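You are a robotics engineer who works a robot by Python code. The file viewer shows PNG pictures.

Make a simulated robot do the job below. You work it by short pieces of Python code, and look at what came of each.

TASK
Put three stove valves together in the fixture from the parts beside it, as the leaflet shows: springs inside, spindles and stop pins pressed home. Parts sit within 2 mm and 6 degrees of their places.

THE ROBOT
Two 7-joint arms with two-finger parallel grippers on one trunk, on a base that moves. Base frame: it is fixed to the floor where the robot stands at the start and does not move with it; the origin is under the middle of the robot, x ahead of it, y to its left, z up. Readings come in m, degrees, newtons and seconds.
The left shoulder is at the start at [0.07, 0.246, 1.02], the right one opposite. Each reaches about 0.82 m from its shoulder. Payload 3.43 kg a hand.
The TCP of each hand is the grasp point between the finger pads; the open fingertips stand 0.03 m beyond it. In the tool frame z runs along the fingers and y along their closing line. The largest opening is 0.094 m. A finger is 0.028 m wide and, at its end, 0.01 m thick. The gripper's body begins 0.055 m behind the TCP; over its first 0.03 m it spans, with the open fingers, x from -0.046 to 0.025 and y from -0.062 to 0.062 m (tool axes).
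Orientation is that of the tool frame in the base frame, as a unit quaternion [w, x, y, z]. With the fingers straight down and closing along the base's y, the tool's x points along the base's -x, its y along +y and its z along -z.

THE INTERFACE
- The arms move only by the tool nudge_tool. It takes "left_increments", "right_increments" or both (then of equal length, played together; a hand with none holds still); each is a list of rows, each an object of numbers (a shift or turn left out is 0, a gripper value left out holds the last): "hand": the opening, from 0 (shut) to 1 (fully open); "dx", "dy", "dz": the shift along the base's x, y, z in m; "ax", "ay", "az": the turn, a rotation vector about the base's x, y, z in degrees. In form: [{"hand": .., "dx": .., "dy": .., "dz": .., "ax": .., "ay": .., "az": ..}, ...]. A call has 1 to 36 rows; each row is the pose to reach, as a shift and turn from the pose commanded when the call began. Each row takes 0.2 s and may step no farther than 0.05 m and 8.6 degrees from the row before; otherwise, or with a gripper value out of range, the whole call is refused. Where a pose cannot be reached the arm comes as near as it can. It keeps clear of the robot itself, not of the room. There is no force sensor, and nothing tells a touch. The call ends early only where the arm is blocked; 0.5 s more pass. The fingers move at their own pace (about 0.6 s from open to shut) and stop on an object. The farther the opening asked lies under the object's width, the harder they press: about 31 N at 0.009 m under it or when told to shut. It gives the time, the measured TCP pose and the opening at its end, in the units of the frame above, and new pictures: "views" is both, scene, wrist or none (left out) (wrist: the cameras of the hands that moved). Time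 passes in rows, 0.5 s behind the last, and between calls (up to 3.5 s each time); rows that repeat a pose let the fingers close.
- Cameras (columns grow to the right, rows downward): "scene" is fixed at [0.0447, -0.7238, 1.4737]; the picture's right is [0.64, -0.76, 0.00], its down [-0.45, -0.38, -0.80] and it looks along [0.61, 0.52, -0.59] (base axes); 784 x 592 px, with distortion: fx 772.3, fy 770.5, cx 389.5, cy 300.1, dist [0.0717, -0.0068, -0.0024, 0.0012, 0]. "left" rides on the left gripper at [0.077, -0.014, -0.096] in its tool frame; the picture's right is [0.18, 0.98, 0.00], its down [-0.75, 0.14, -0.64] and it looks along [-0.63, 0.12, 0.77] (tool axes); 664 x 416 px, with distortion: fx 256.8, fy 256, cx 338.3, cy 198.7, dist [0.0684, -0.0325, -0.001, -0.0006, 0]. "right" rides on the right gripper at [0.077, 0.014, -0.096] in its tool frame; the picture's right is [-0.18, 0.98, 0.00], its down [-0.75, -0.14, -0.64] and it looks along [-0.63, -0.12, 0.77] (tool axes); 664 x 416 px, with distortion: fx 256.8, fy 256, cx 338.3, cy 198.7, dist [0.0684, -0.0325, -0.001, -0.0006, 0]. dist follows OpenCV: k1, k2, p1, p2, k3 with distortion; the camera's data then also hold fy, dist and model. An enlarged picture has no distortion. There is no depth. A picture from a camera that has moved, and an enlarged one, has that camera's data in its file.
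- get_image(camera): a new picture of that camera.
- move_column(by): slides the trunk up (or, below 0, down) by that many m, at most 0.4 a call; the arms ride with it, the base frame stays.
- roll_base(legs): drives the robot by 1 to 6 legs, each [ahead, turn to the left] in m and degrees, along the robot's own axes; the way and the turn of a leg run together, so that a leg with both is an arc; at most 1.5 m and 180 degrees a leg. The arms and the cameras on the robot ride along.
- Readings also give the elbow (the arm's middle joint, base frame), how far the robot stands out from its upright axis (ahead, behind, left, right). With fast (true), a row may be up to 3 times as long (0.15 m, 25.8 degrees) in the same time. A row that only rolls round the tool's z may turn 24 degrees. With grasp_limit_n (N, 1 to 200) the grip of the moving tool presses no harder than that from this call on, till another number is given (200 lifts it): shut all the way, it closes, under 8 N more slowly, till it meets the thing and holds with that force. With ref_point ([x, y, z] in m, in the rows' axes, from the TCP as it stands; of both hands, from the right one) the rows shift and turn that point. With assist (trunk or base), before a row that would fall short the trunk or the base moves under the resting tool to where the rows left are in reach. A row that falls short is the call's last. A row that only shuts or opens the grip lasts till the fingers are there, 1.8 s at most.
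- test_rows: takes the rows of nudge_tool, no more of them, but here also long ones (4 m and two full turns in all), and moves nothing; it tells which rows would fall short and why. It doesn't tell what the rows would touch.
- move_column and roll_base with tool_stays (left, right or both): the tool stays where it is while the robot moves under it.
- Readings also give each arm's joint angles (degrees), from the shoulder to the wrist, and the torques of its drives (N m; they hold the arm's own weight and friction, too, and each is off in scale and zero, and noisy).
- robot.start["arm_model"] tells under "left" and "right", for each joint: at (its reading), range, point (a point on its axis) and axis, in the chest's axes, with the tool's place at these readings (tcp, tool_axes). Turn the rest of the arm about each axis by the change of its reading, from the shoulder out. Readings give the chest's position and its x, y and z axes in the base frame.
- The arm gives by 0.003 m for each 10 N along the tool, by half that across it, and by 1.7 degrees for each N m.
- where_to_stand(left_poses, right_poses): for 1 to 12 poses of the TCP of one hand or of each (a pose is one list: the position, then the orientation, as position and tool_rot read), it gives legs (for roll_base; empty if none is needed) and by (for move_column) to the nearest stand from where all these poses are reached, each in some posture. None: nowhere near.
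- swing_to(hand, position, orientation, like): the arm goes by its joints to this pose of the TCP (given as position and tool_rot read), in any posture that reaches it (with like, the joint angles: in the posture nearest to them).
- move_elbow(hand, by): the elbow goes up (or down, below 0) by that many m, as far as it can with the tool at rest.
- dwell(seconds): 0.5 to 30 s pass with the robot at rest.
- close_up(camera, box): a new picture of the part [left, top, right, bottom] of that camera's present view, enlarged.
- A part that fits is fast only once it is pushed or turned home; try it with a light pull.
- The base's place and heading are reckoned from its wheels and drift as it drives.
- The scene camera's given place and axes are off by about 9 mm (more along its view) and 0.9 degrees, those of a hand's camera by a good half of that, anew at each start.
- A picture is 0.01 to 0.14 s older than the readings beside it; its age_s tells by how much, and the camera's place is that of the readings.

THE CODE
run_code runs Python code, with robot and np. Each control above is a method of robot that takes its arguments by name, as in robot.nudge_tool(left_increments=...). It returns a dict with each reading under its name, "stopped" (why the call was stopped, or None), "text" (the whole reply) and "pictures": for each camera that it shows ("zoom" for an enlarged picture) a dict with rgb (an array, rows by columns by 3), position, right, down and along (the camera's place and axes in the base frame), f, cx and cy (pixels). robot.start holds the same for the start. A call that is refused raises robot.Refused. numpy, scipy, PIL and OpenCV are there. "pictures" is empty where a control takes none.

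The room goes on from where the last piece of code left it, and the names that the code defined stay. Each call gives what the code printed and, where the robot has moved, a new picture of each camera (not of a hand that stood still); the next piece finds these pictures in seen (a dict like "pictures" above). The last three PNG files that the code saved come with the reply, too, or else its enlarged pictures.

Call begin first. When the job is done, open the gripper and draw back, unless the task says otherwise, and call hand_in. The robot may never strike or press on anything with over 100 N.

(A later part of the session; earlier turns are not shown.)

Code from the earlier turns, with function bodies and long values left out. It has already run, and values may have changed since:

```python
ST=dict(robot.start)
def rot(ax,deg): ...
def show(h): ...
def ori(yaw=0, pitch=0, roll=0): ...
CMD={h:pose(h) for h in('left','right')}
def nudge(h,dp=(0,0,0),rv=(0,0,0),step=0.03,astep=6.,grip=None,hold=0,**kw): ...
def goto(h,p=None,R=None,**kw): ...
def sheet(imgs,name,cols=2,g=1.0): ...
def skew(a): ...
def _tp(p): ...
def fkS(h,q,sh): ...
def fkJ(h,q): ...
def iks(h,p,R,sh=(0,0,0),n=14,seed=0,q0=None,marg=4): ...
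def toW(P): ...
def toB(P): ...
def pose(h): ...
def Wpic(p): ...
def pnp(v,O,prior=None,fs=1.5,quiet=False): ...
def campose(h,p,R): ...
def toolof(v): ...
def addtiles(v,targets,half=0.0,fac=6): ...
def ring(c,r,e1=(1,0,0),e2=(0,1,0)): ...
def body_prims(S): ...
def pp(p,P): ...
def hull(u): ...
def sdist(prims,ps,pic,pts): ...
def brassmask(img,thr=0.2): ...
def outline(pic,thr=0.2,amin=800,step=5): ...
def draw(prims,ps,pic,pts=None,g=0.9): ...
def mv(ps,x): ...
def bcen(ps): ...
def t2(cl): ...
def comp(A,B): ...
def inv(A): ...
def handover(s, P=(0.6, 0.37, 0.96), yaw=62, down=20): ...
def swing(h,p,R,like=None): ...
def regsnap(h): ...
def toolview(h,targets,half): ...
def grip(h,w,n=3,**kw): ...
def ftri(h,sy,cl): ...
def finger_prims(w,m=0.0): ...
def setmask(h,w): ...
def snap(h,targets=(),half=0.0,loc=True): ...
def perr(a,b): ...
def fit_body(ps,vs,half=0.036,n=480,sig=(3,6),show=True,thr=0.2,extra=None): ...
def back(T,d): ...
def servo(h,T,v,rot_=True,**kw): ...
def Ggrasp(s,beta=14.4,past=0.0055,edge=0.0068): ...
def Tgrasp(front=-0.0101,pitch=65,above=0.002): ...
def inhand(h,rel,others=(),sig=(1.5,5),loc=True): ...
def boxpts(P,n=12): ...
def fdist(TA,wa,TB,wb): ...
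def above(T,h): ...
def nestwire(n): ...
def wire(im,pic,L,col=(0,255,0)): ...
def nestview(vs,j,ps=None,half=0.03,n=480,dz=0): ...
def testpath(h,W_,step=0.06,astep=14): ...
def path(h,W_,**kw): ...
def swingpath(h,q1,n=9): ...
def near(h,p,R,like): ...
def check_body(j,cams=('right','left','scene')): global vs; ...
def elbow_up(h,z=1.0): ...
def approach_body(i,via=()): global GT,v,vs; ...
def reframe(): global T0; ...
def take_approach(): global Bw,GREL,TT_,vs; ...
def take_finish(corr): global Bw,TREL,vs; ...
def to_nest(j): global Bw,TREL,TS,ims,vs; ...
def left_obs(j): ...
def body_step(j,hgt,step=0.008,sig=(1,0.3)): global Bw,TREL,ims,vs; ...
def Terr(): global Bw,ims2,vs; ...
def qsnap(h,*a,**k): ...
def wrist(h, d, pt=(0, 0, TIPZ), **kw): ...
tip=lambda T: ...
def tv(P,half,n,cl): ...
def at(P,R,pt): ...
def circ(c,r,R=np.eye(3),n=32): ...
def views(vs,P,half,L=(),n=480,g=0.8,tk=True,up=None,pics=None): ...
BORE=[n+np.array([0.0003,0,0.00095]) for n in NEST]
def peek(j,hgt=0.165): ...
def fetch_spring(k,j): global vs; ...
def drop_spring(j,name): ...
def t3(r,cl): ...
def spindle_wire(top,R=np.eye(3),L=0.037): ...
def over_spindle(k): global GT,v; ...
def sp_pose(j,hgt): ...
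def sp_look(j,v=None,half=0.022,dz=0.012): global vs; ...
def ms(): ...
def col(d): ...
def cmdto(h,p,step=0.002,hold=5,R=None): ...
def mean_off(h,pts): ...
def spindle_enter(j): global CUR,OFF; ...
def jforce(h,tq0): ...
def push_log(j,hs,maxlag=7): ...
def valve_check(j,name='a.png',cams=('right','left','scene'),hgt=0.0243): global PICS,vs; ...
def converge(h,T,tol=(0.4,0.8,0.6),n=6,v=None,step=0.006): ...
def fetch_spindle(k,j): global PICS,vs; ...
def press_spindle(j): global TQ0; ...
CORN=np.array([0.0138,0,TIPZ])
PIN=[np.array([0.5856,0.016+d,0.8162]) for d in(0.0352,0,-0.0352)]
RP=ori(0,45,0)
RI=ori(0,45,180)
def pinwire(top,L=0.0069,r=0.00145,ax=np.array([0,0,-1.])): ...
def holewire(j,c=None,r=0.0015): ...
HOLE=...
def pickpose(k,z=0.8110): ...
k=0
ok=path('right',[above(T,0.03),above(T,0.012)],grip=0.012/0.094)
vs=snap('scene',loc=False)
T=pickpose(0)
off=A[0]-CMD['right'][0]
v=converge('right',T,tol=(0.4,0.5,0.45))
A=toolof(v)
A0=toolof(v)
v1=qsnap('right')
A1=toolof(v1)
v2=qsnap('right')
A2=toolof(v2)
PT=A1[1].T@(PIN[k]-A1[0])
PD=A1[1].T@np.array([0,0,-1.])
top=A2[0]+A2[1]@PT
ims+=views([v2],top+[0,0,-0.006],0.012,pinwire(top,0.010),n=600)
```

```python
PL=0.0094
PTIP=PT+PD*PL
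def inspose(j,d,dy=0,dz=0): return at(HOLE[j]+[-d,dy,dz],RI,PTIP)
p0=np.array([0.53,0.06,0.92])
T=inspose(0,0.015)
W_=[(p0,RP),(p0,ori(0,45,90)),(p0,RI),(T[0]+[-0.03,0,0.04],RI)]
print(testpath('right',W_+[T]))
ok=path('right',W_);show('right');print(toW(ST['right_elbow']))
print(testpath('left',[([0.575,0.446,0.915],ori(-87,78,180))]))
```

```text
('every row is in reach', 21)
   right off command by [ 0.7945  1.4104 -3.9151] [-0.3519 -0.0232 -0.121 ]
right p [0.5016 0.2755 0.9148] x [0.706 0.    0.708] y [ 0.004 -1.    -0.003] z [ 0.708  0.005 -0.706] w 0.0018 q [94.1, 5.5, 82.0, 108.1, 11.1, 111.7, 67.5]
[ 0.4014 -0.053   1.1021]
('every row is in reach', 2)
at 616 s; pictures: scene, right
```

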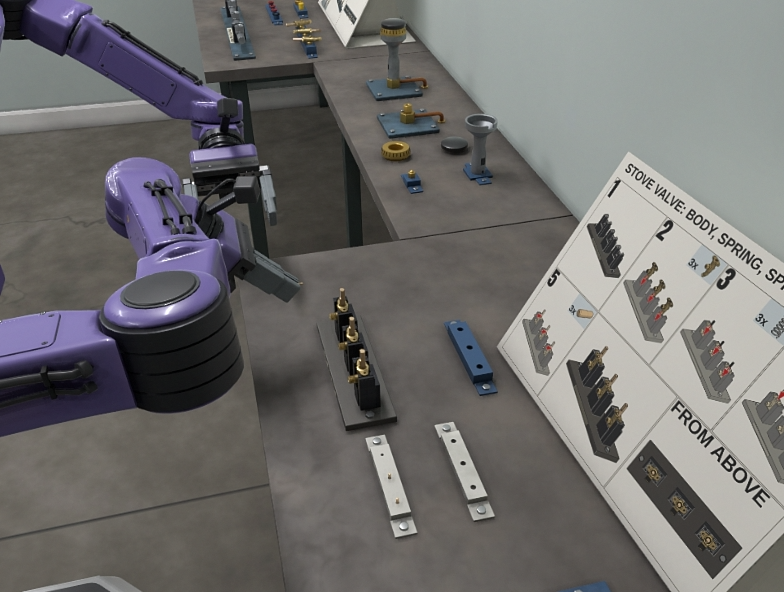

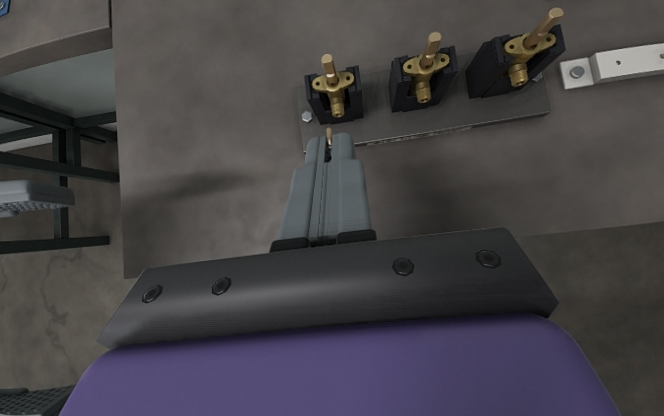

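```python
j=0
T=inspose(j,0.010)
ok=path('right',[(T[0]+[-0.01,0,0.012],RI),T],hold=4);show('right')
ok=path('left',[([0.58,0.446,0.92],ori(-90,75,180)),([0.58,0.425,0.89],ori(-90,78,180))],hold=3);show('left')
vr=snap('right');vl=snap('left');vs=snap('scene',loc=False)
def pinw(A,PT=None,PD=None):
    PT=globals()['PT'] if PT is None else PT;PD=globals()['PD'] if PD is None else PD
    top=A[0]+A[1]@PT;ax=A[1]@PD;a=np.cross(ax,[0,1,0.]);a/=np.linalg.norm(a);R=np.c_[a,np.cross(ax,a),ax]
    return [circ(top,0.0015,R),circ(top+ax*0.0055,0.0015,R),circ(top+ax*(PL-0.0005),0.0013,R),circ(top+ax*PL,0.0008,R)]
def holew(j):
    th=np.linspace(0,2*np.pi,33);y=0.0016*np.cos(th);z=0.0016*np.sin(th)
    c=HOLE[j]+[0.0037,0,0]
    return [c+np.c_[-np.sqrt(0.0037**2-y**2),y,z],circ(c+[0,0,-0.0021],0.0073),circ(c+[0,0,0.0225],0.0037)]
A=toolof(vr);tip=A[0]+A[1]@PTIP;print('tip-hole',(tip-HOLE[j])*1000,'dir',A[1]@PD)
pics=[]
ims=views([vr,vl,vs],HOLE[j]+[-0.006,0,0],0.012,pinw(A)+holew(j),n=640,pics=pics)
sheet(ims,'a.png',3)
```

```text
right p [0.5379 0.2763 0.8734] x [ 0.706 -0.001  0.708] y [ 0.001 -1.    -0.002] z [ 0.708  0.002 -0.706] w 0.0018 q [88.5, 5.5, 79.5, 101.2, 8.8, 104.3, 68.0]
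   left off command by [ 2.3844  1.0286 -3.3151] [ 0.0505 -0.0623  0.1788]
left p [0.5808 0.4265 0.8871] x [ 0.002 -0.208  0.978] y [-1.     0.002  0.002] z [-0.002 -0.978 -0.208] w 0.0943 q [111.3, 51.1, 29.6, 81.2, 48.9, -84.1, 77.2]
  pnp right shift [-1.46  0.37  0.11] [ 0.   -0.07  0.09] [(76, 0.394)]
  pnp left shift [-1.05  0.36  0.38] [ 0.01 -0.03 -0.  ] [(3, 0.048), (203, 0.295)]
tip-hole [-10.7295   1.0684  -1.2059] dir [ 1.     -0.0013  0.004 ]
at 621 s; pictures: scene, right, left, a.png
```

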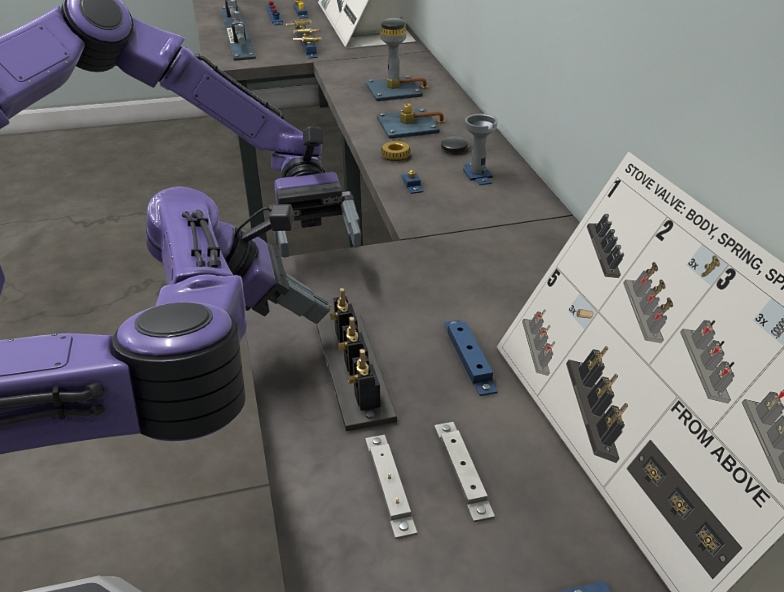

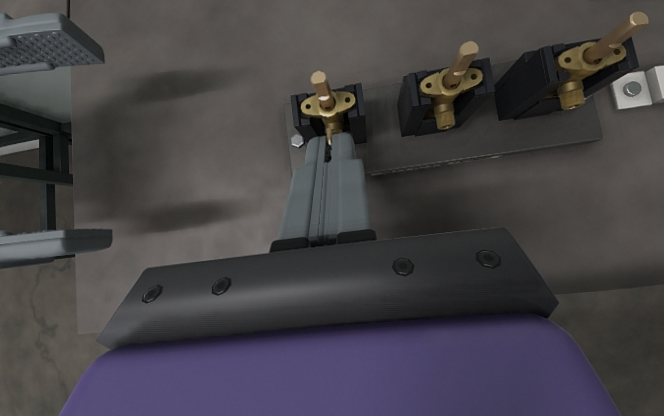

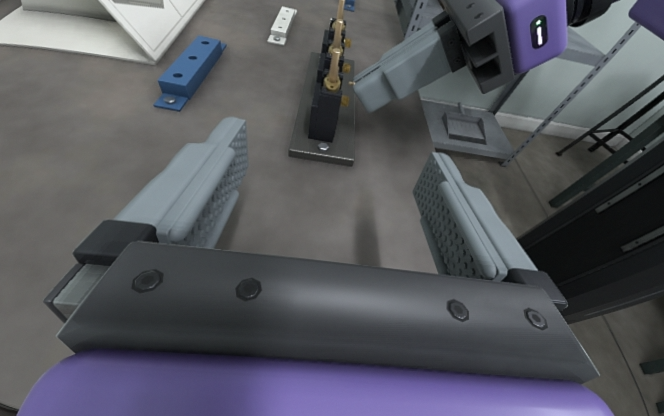

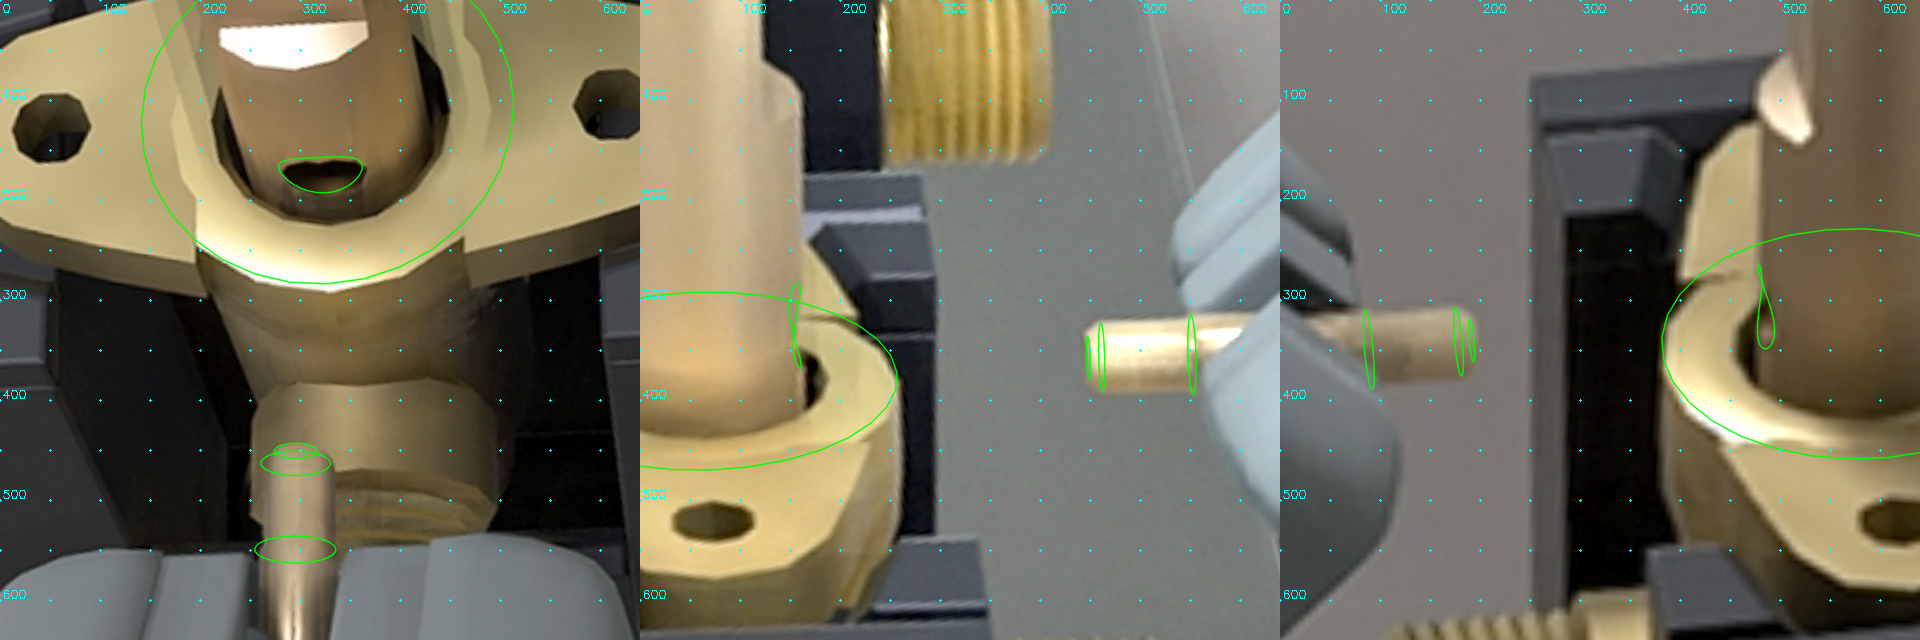

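```python
PT=PT+np.array([0,0.00012,0]);PTIP=PT+PD*PL
HOLE[0]=HOLE[0]+np.array([0,-0.00005,0])
OFFS=[A[0]-CMD['right'][0]]
def tiperr(A,j): return (A[0]+A[1]@PTIP-HOLE[j])*1000
def ptarget(j,d,dy=0,dz=0,R=None):
    R=A[1] if R is None else R
    return HOLE[j]+np.array([-d,dy,dz])-R@PTIP
def pstep(j,d,dy=0,dz=0,learn=True,step=0.002):
    global A,vr
    cmdto('right',ptarget(j,d,dy,dz)-np.mean(OFFS[-7:],0),step=step)
    vr=qsnap('right');A=toolof(vr);o=A[0]-CMD['right'][0]
    print('want',np.array([-d,dy,dz])*1000,'got',tiperr(A,j).round(2),'off',(o*1000).round(2))
    if learn: OFFS.append(o)
for d in (0.0085,0.007,0.0058,0.0046):
    pstep(0,d)
print(np.mean(OFFS,0)*1000,np.std(OFFS,0)*1000)
```

```text
want [-8.5  0.   0. ] got [-7.59 -0.6   1.06] off [ 0.16  0.34 -0.2 ]
want [-7.  0.  0.] got [-7.38 -0.47 -0.22] off [-0.67  0.15 -0.97]
want [-5.8  0.   0. ] got [-6.28 -0.61 -0.39] off [-0.91 -0.15 -1.23]
want [-4.6  0.   0. ] got [-4.1  -0.85 -0.06] off [-0.03 -0.57 -0.94]
[-0.4411  0.1396 -0.9244] [0.4256 0.4997 0.3853]
at 626 s; pictures: scene, right, 4028_zoom.png, 4029_zoom.png, 4030_zoom.png
```

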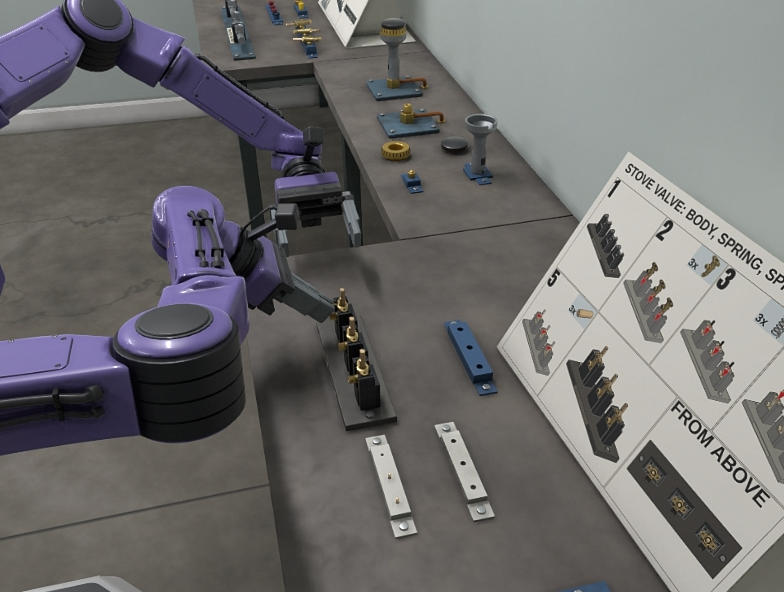

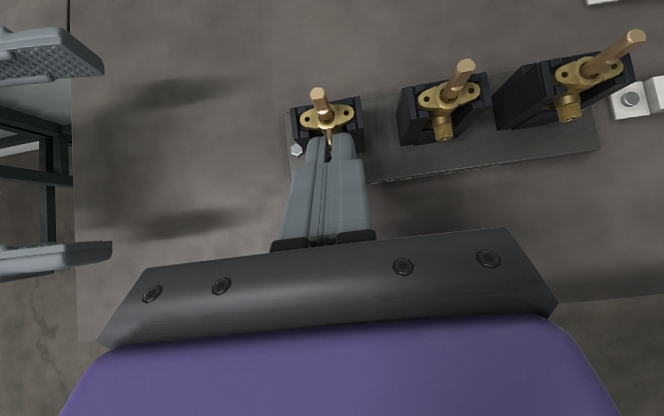

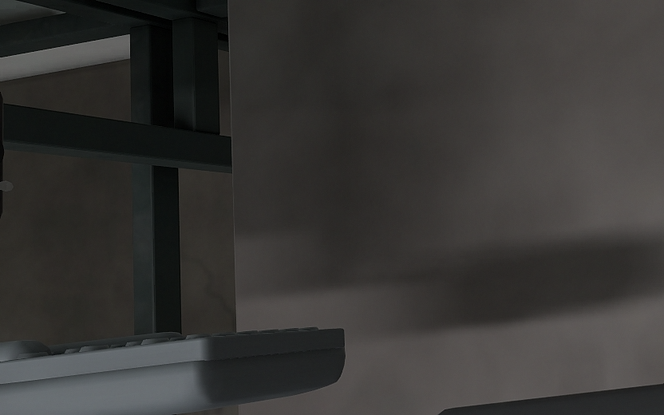

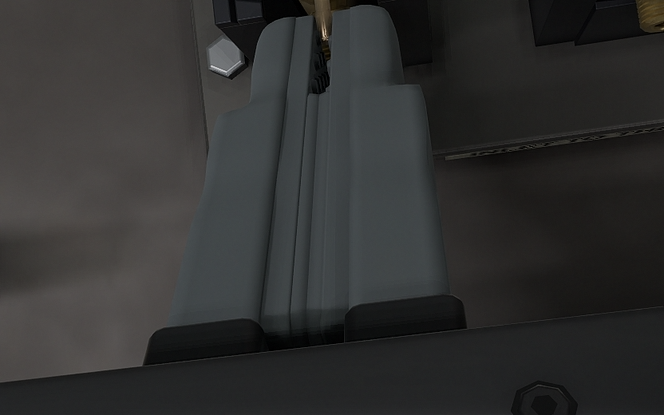

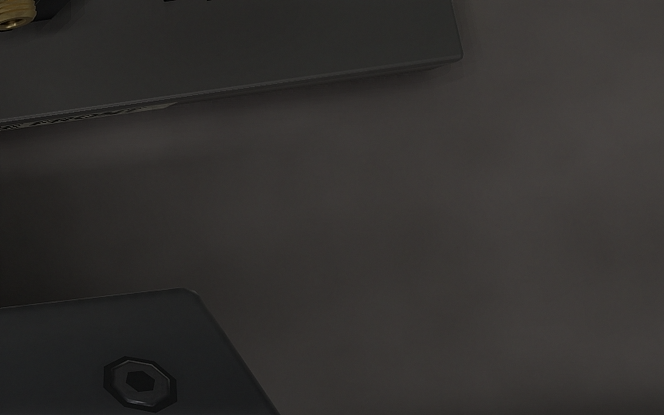

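```python
def pview(j,name='a.png',half=0.009,pin=True,cams=('right','left','scene')):
    global vl,vs
    V=[]
    for c in cams:
        if c=='right': V.append(vr)
        elif c=='left': vl=qsnap('left');V.append(vl)
        else: vs=snap('scene',loc=False);V.append(vs)
    global pics;pics=[]
    ims=views(V,HOLE[j]+[-0.003,0,0],half,(pinw(A) if pin else [])+holew(j),n=640,pics=pics)
    sheet(ims,name,3)
OFFS=OFFS[1:]
pstep(0,0.0032,dy=0.0002,dz=0.0002)
pstep(0,0.0018,dy=0.0001,dz=0.0001)
pview(0)
```

```text
want [-3.2  0.2  0.2] got [-2.68  0.2  -0.37] off [ 0.16 -0.04 -1.39]
want [-1.8  0.1  0.1] got [-1.72 -0.03  0.53] off [-0.19 -0.19 -0.54]
at 629 s; pictures: scene, a.png
```

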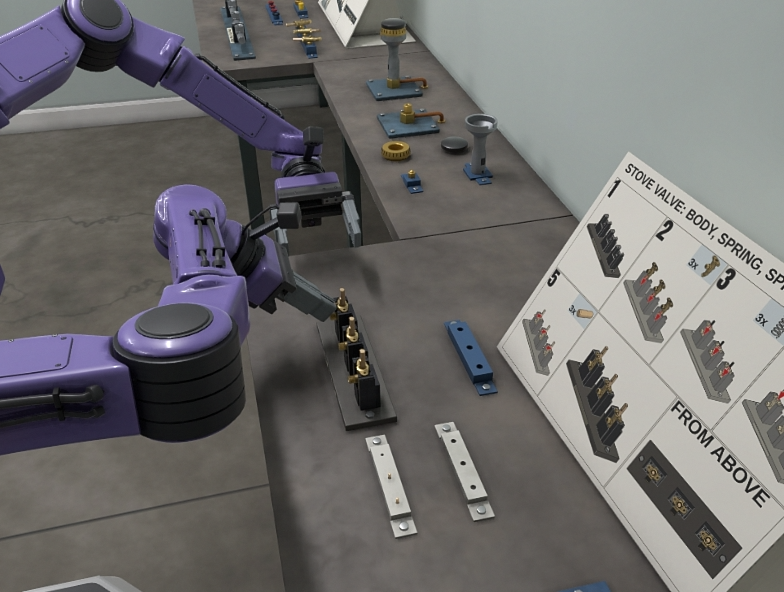

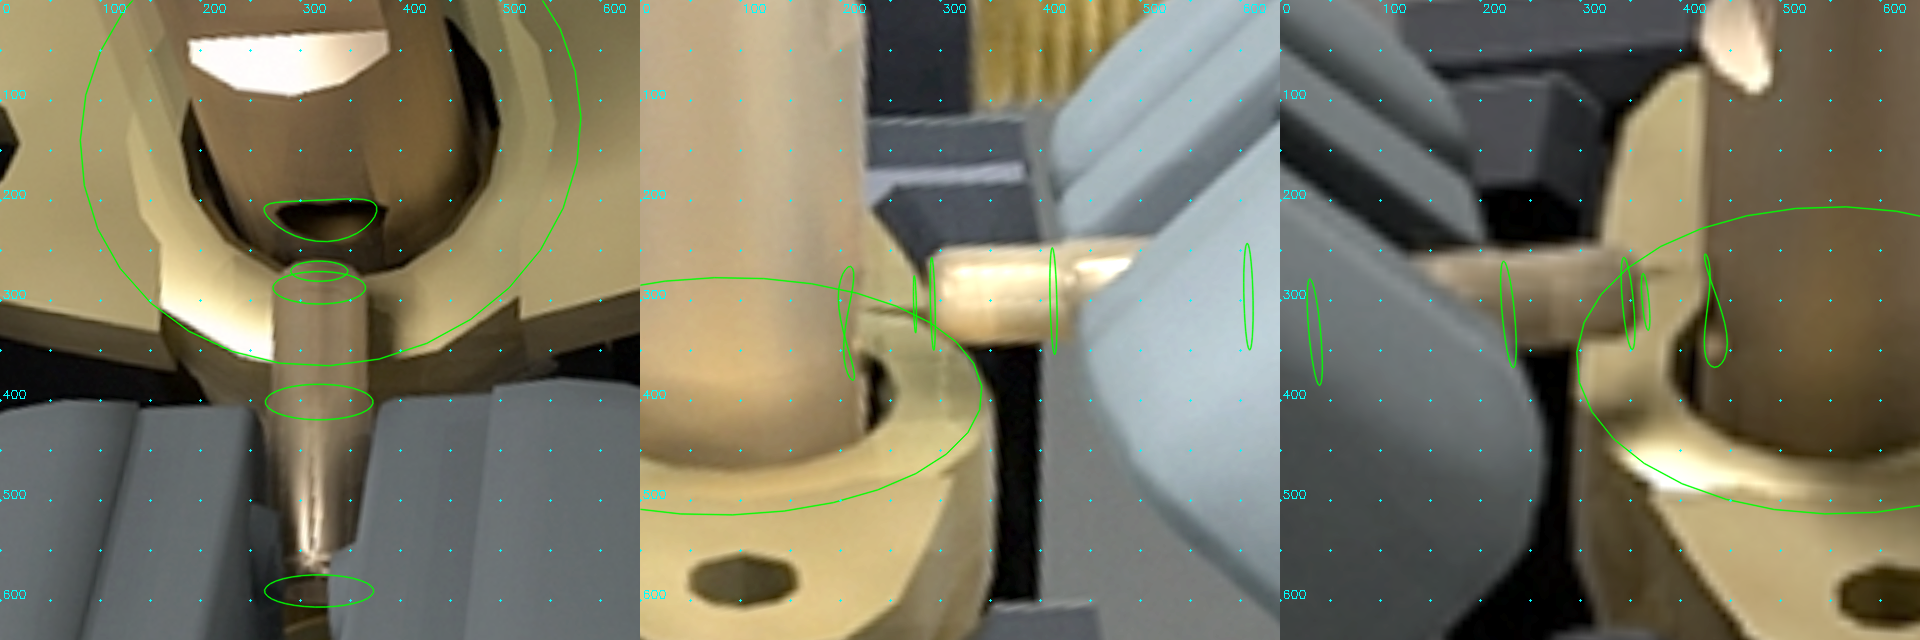

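```python
pstep(0,0.0008,dy=-0.0001,dz=-0.0002)
pstep(0,-0.0013,dy=-0.0001,dz=-0.0002,learn=False,step=0.001)
pview(0)
```

```text
want [-0.8 -0.1 -0.2] got [-0.42 -0.15 -0.58] off [ 0.14 -0.15 -1.24]
want [ 1.3 -0.1 -0.2] got [ 0.86 -0.78  0.22] off [-0.62 -0.75 -0.46]
at 632 s; pictures: scene, a.png
```

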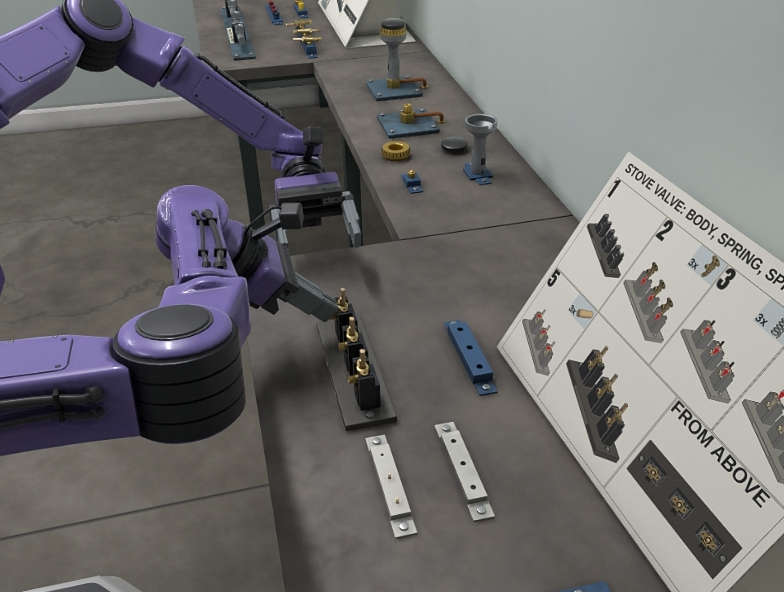

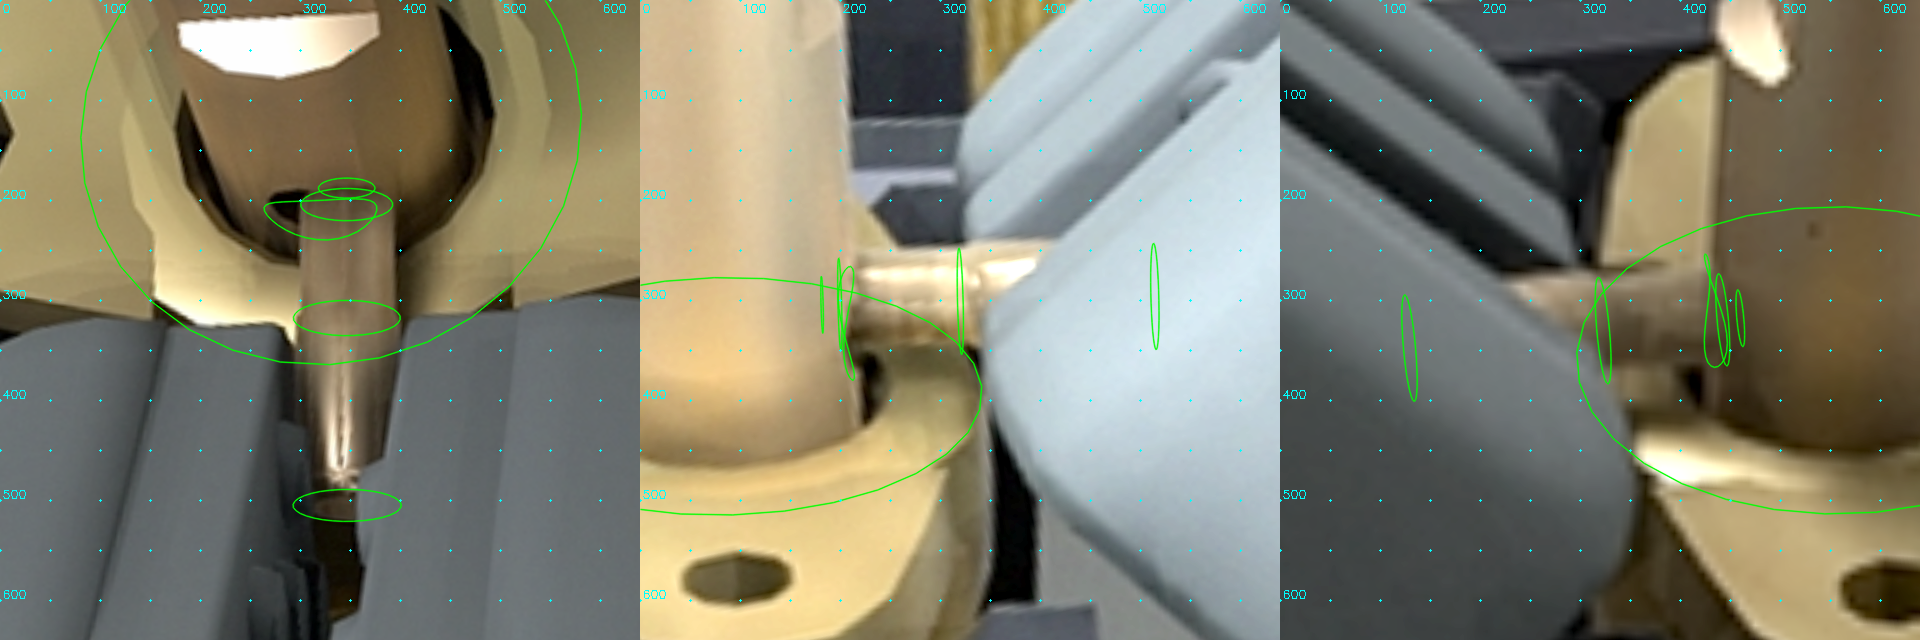

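```python
pstep(0,-0.0013,dy=0.0005,dz=-0.0006,learn=False,step=0.001)
pview(0)
```

```text
want [ 1.3  0.5 -0.6] got [ 0.86  0.11 -0.11] off [-0.67 -0.43 -0.57]
at 633 s; pictures: scene, a.png
```

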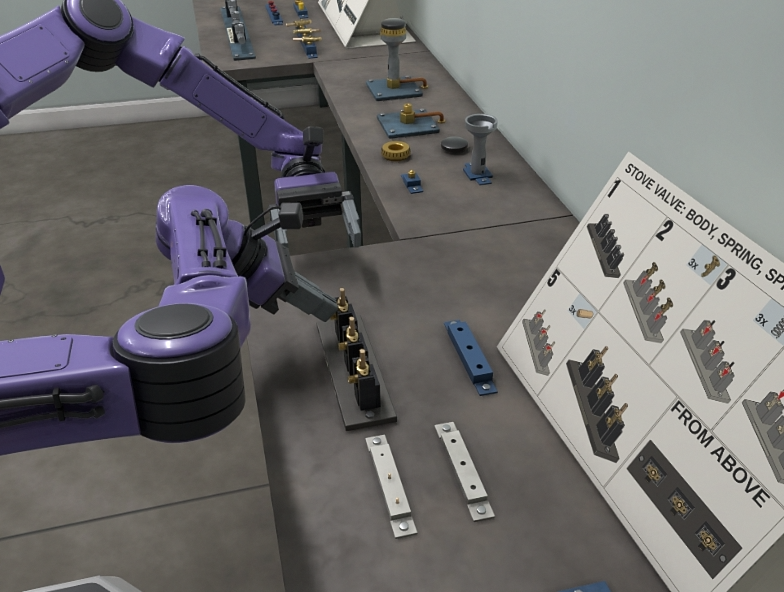

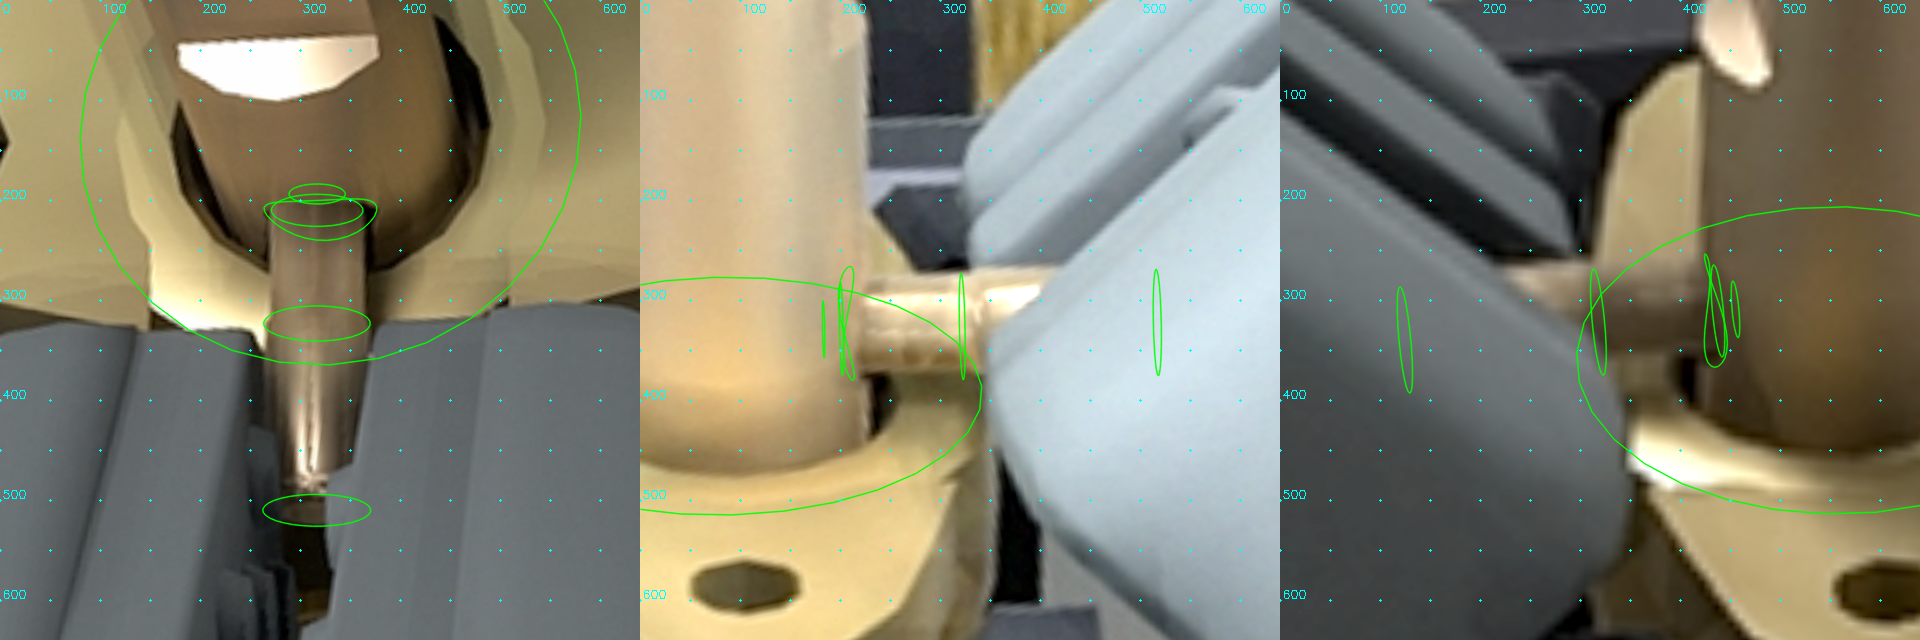

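```python
pstep(0,-0.0030,dy=0.0003,dz=-0.0005,learn=False,step=0.001)
pview(0)
```

```text
want [ 3.   0.3 -0.5] got [ 0.73  0.08 -0.08] off [-2.4  -0.31 -0.32]
at 635 s; pictures: scene, a.png
```

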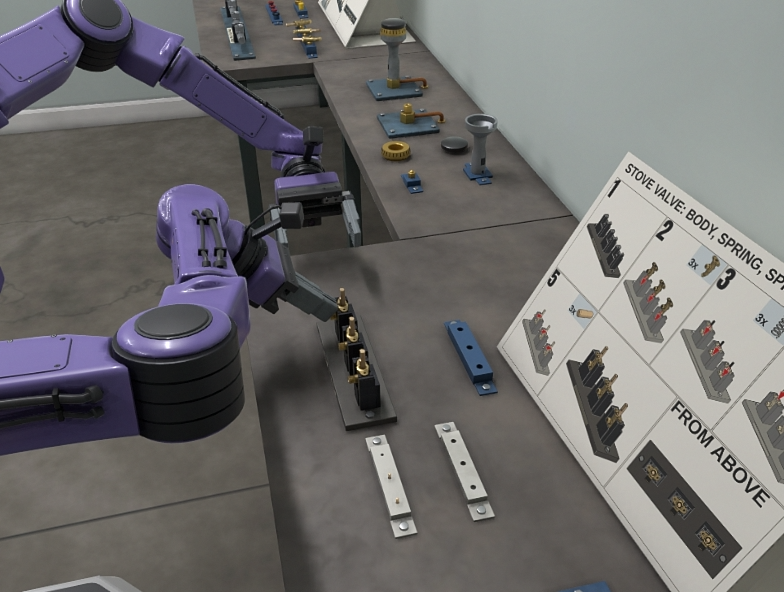

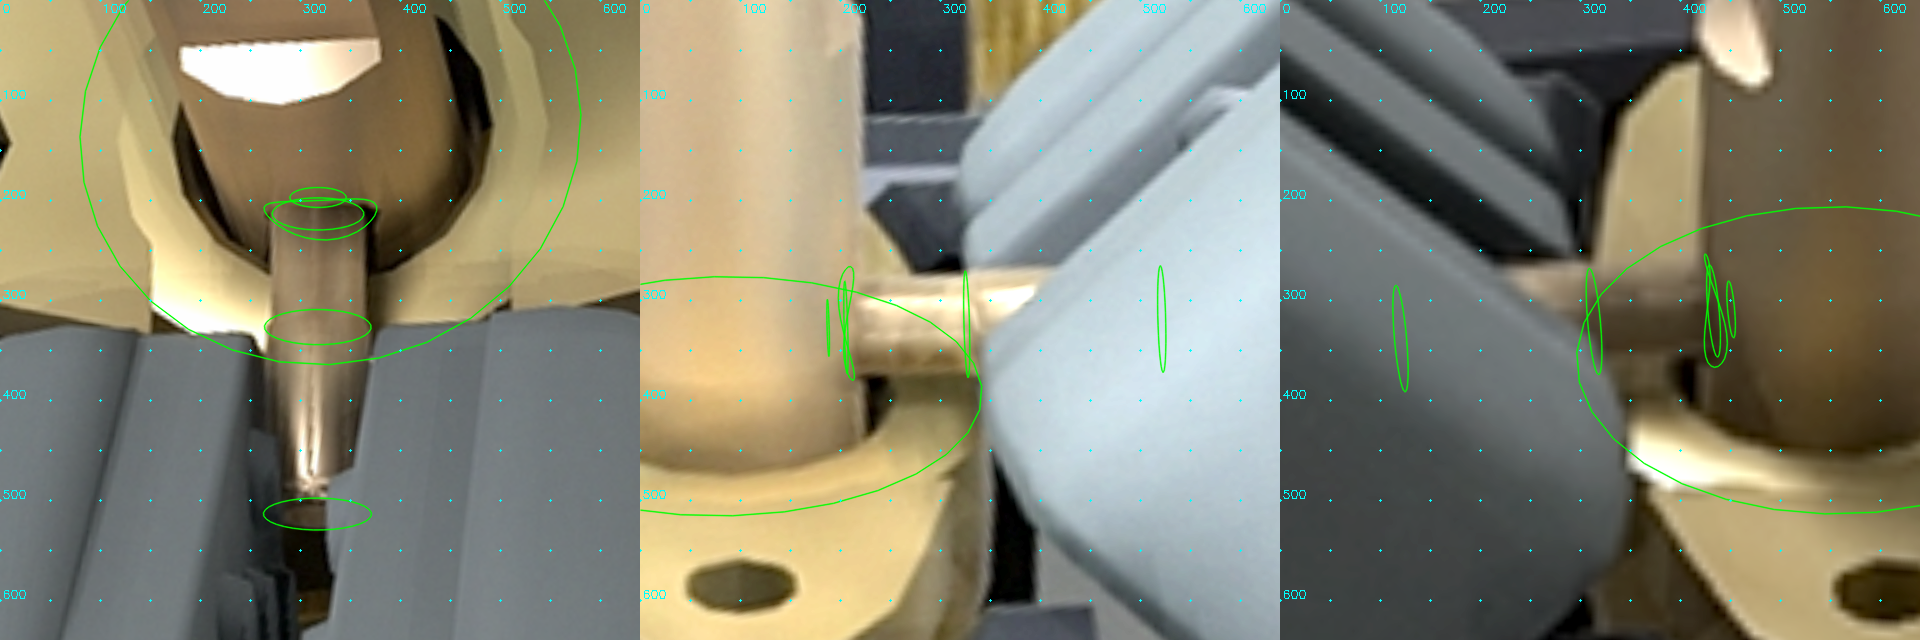

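```python
def fingw(A,w):
    L=[]
    for s in(-1,1):
        P=np.array([[x,s*(w/2+y),z] for x,y,z in[(0.014,0,0.03),(0.014,0.01,0.03),(-0.014,0.01,0.03),(-0.014,0,0.03),(0.014,0,0.03),(0.014,0,0.01),(0.014,0.01,0.01),(0.014,0.01,0.03)]])
        L.append(A[0]+P@A[1].T)
    return L
print('corner',(A[0]+A[1]@CORN-BORE[0])*1000)
ims=views([vr,vl,vs],BORE[0]+[-0.012,0,-0.004],0.022,fingw(A,0.0018),n=640)
ims+=views([vr,vl,vs],BORE[0]+[-0.012,0,-0.004],0.022,[],n=640)
sheet(ims,'a.png',3)
```

```text
corner [-7.1587 -0.007   2.2416]
at 635 s; pictures: a.png
```

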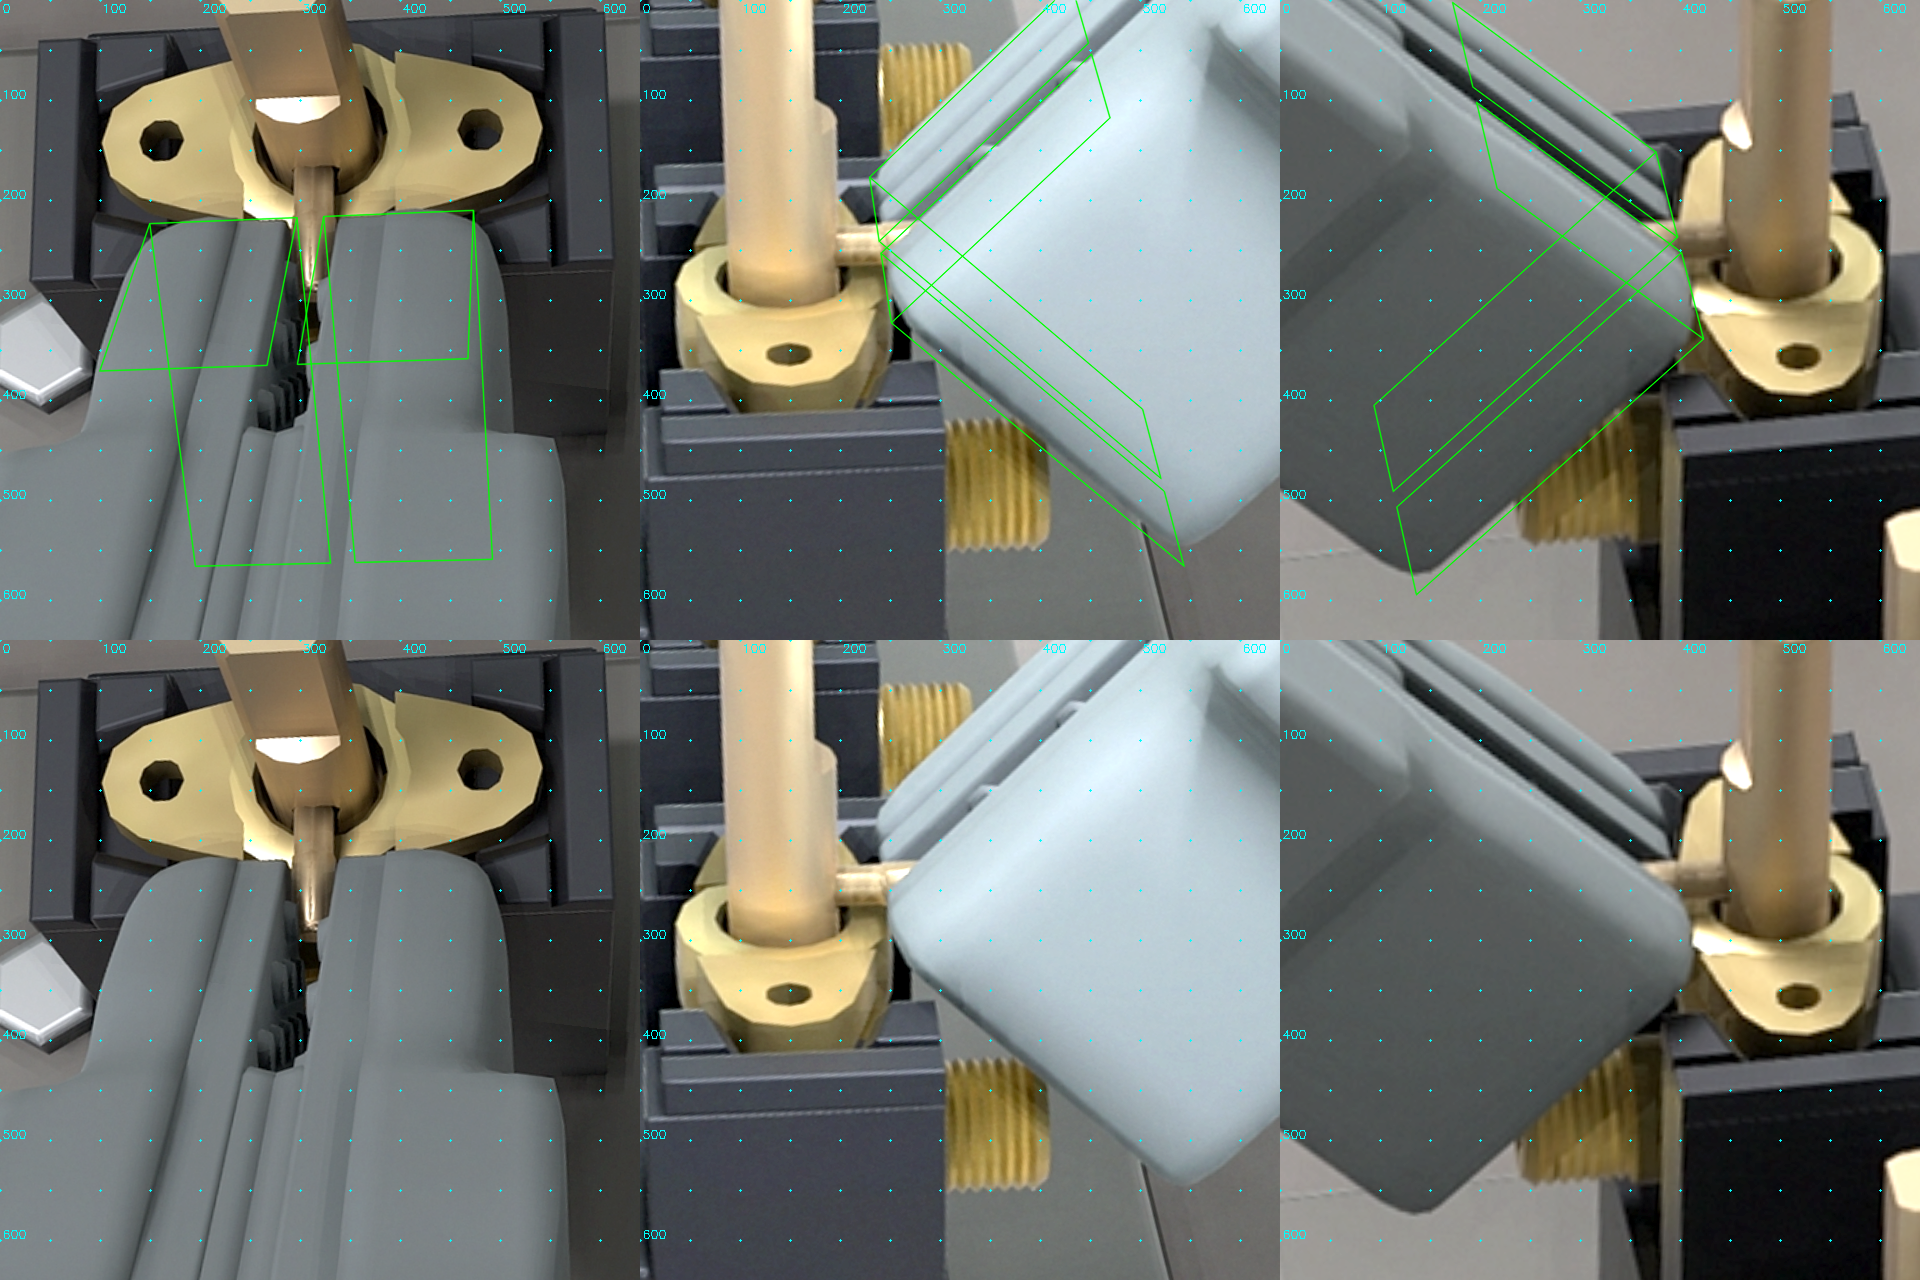

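```python
def pturn(j,dp,d,dy=0,dz=0,step=0.001):
    global A,vr
    Rn=rot('y',dp)@A[1];Rc=rot('y',dp)@CMD['right'][1]
    goto('right',ptarget(j,d,dy,dz,R=Rn)-np.mean(OFFS[-7:],0),Rc,step=step,astep=1.0,hold=5)
    vr=qsnap('right');A=toolof(vr);o=A[0]-CMD['right'][0]
    print('want',np.array([-d,dy,dz])*1000,'got',tiperr(A,j).round(2),'off',(o*1000).round(2),'dir',(A[1]@PD).round(3))
pstep(0,-0.0014,dy=0.0003,dz=-0.0004,learn=False,step=0.001)
pturn(0,4,-0.0020,dy=0.0002,dz=-0.0004)
pview(0)
```

```text
want [ 1.4  0.3 -0.4] got [ 0.77  0.06 -0.1 ] off [-0.84 -0.36 -0.69]
want [ 2.   0.2 -0.4] got [1.25 0.36 0.03] off [-0.93  0.07 -0.47] dir [ 0.998 -0.001 -0.069]
at 638 s; pictures: scene, right, a.png
```

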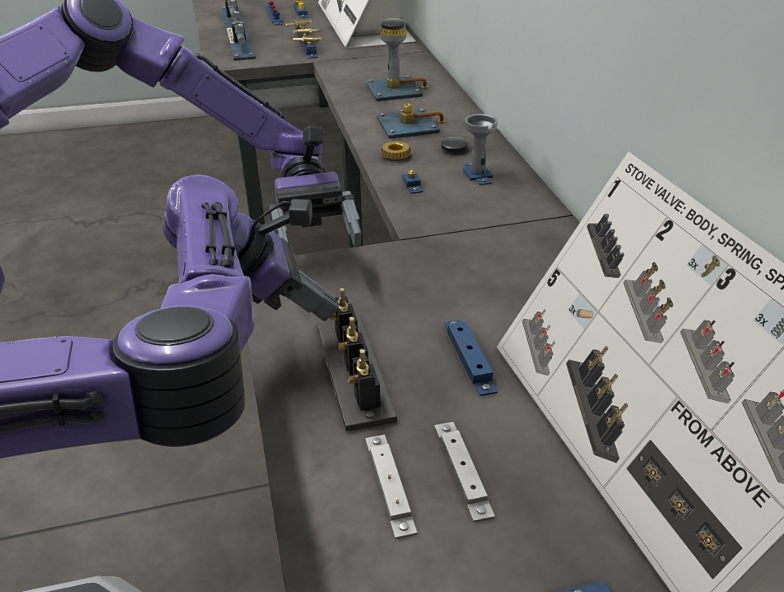

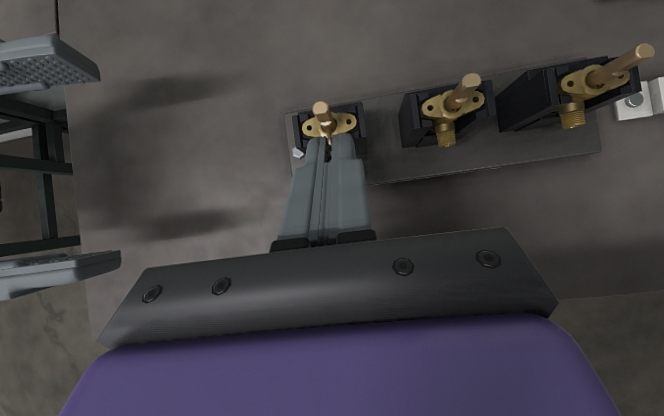

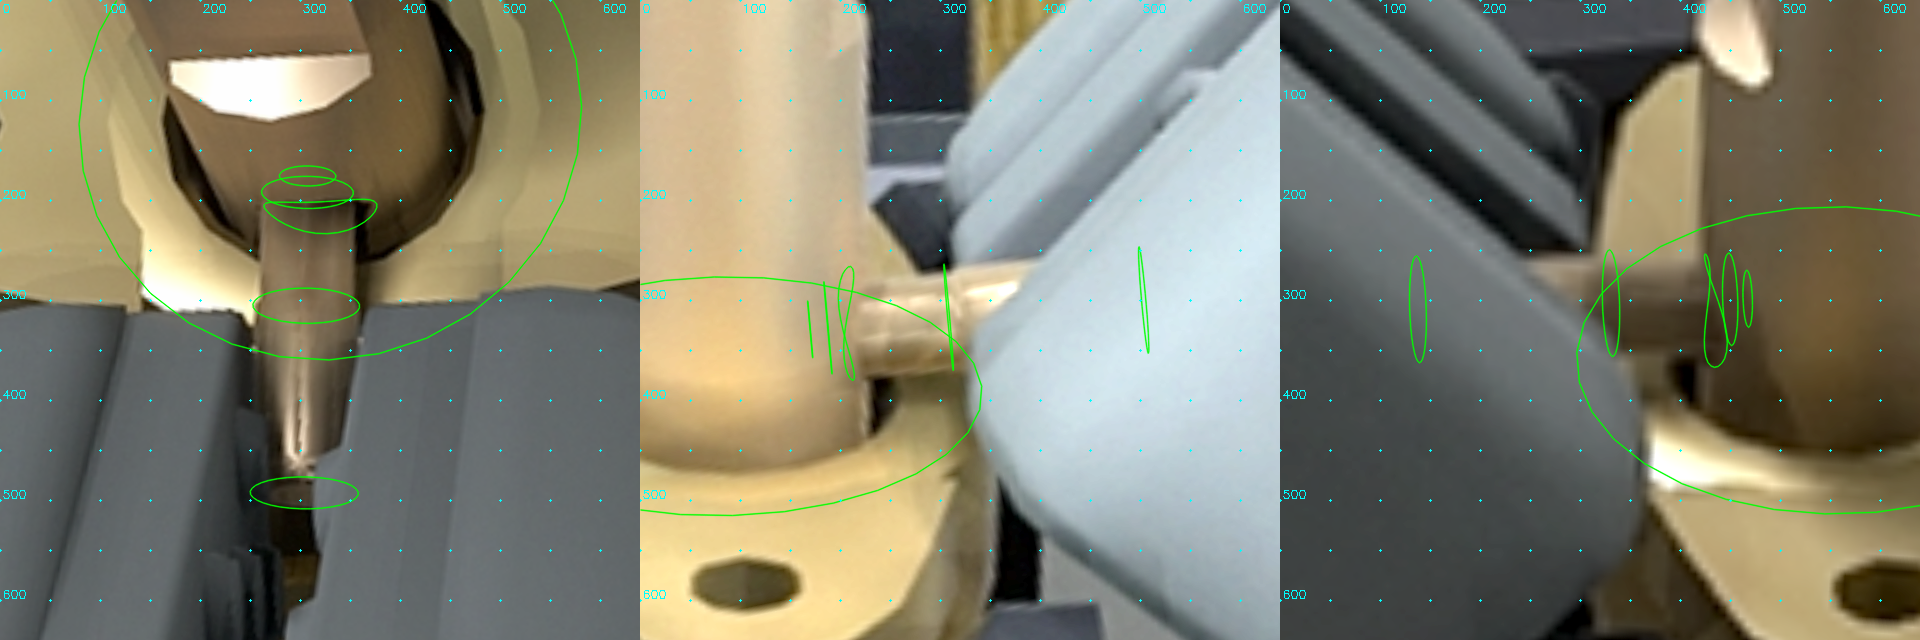

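```python
pturn(0,4,-0.0028,dy=0.0000,dz=-0.0004)
pview(0)
```

```text
want [ 2.8  0.  -0.4] got [2.32 0.56 0.17] off [-0.74  0.6  -0.5 ] dir [ 0.991 -0.004 -0.134]
at 640 s; pictures: scene, right, a.png
```

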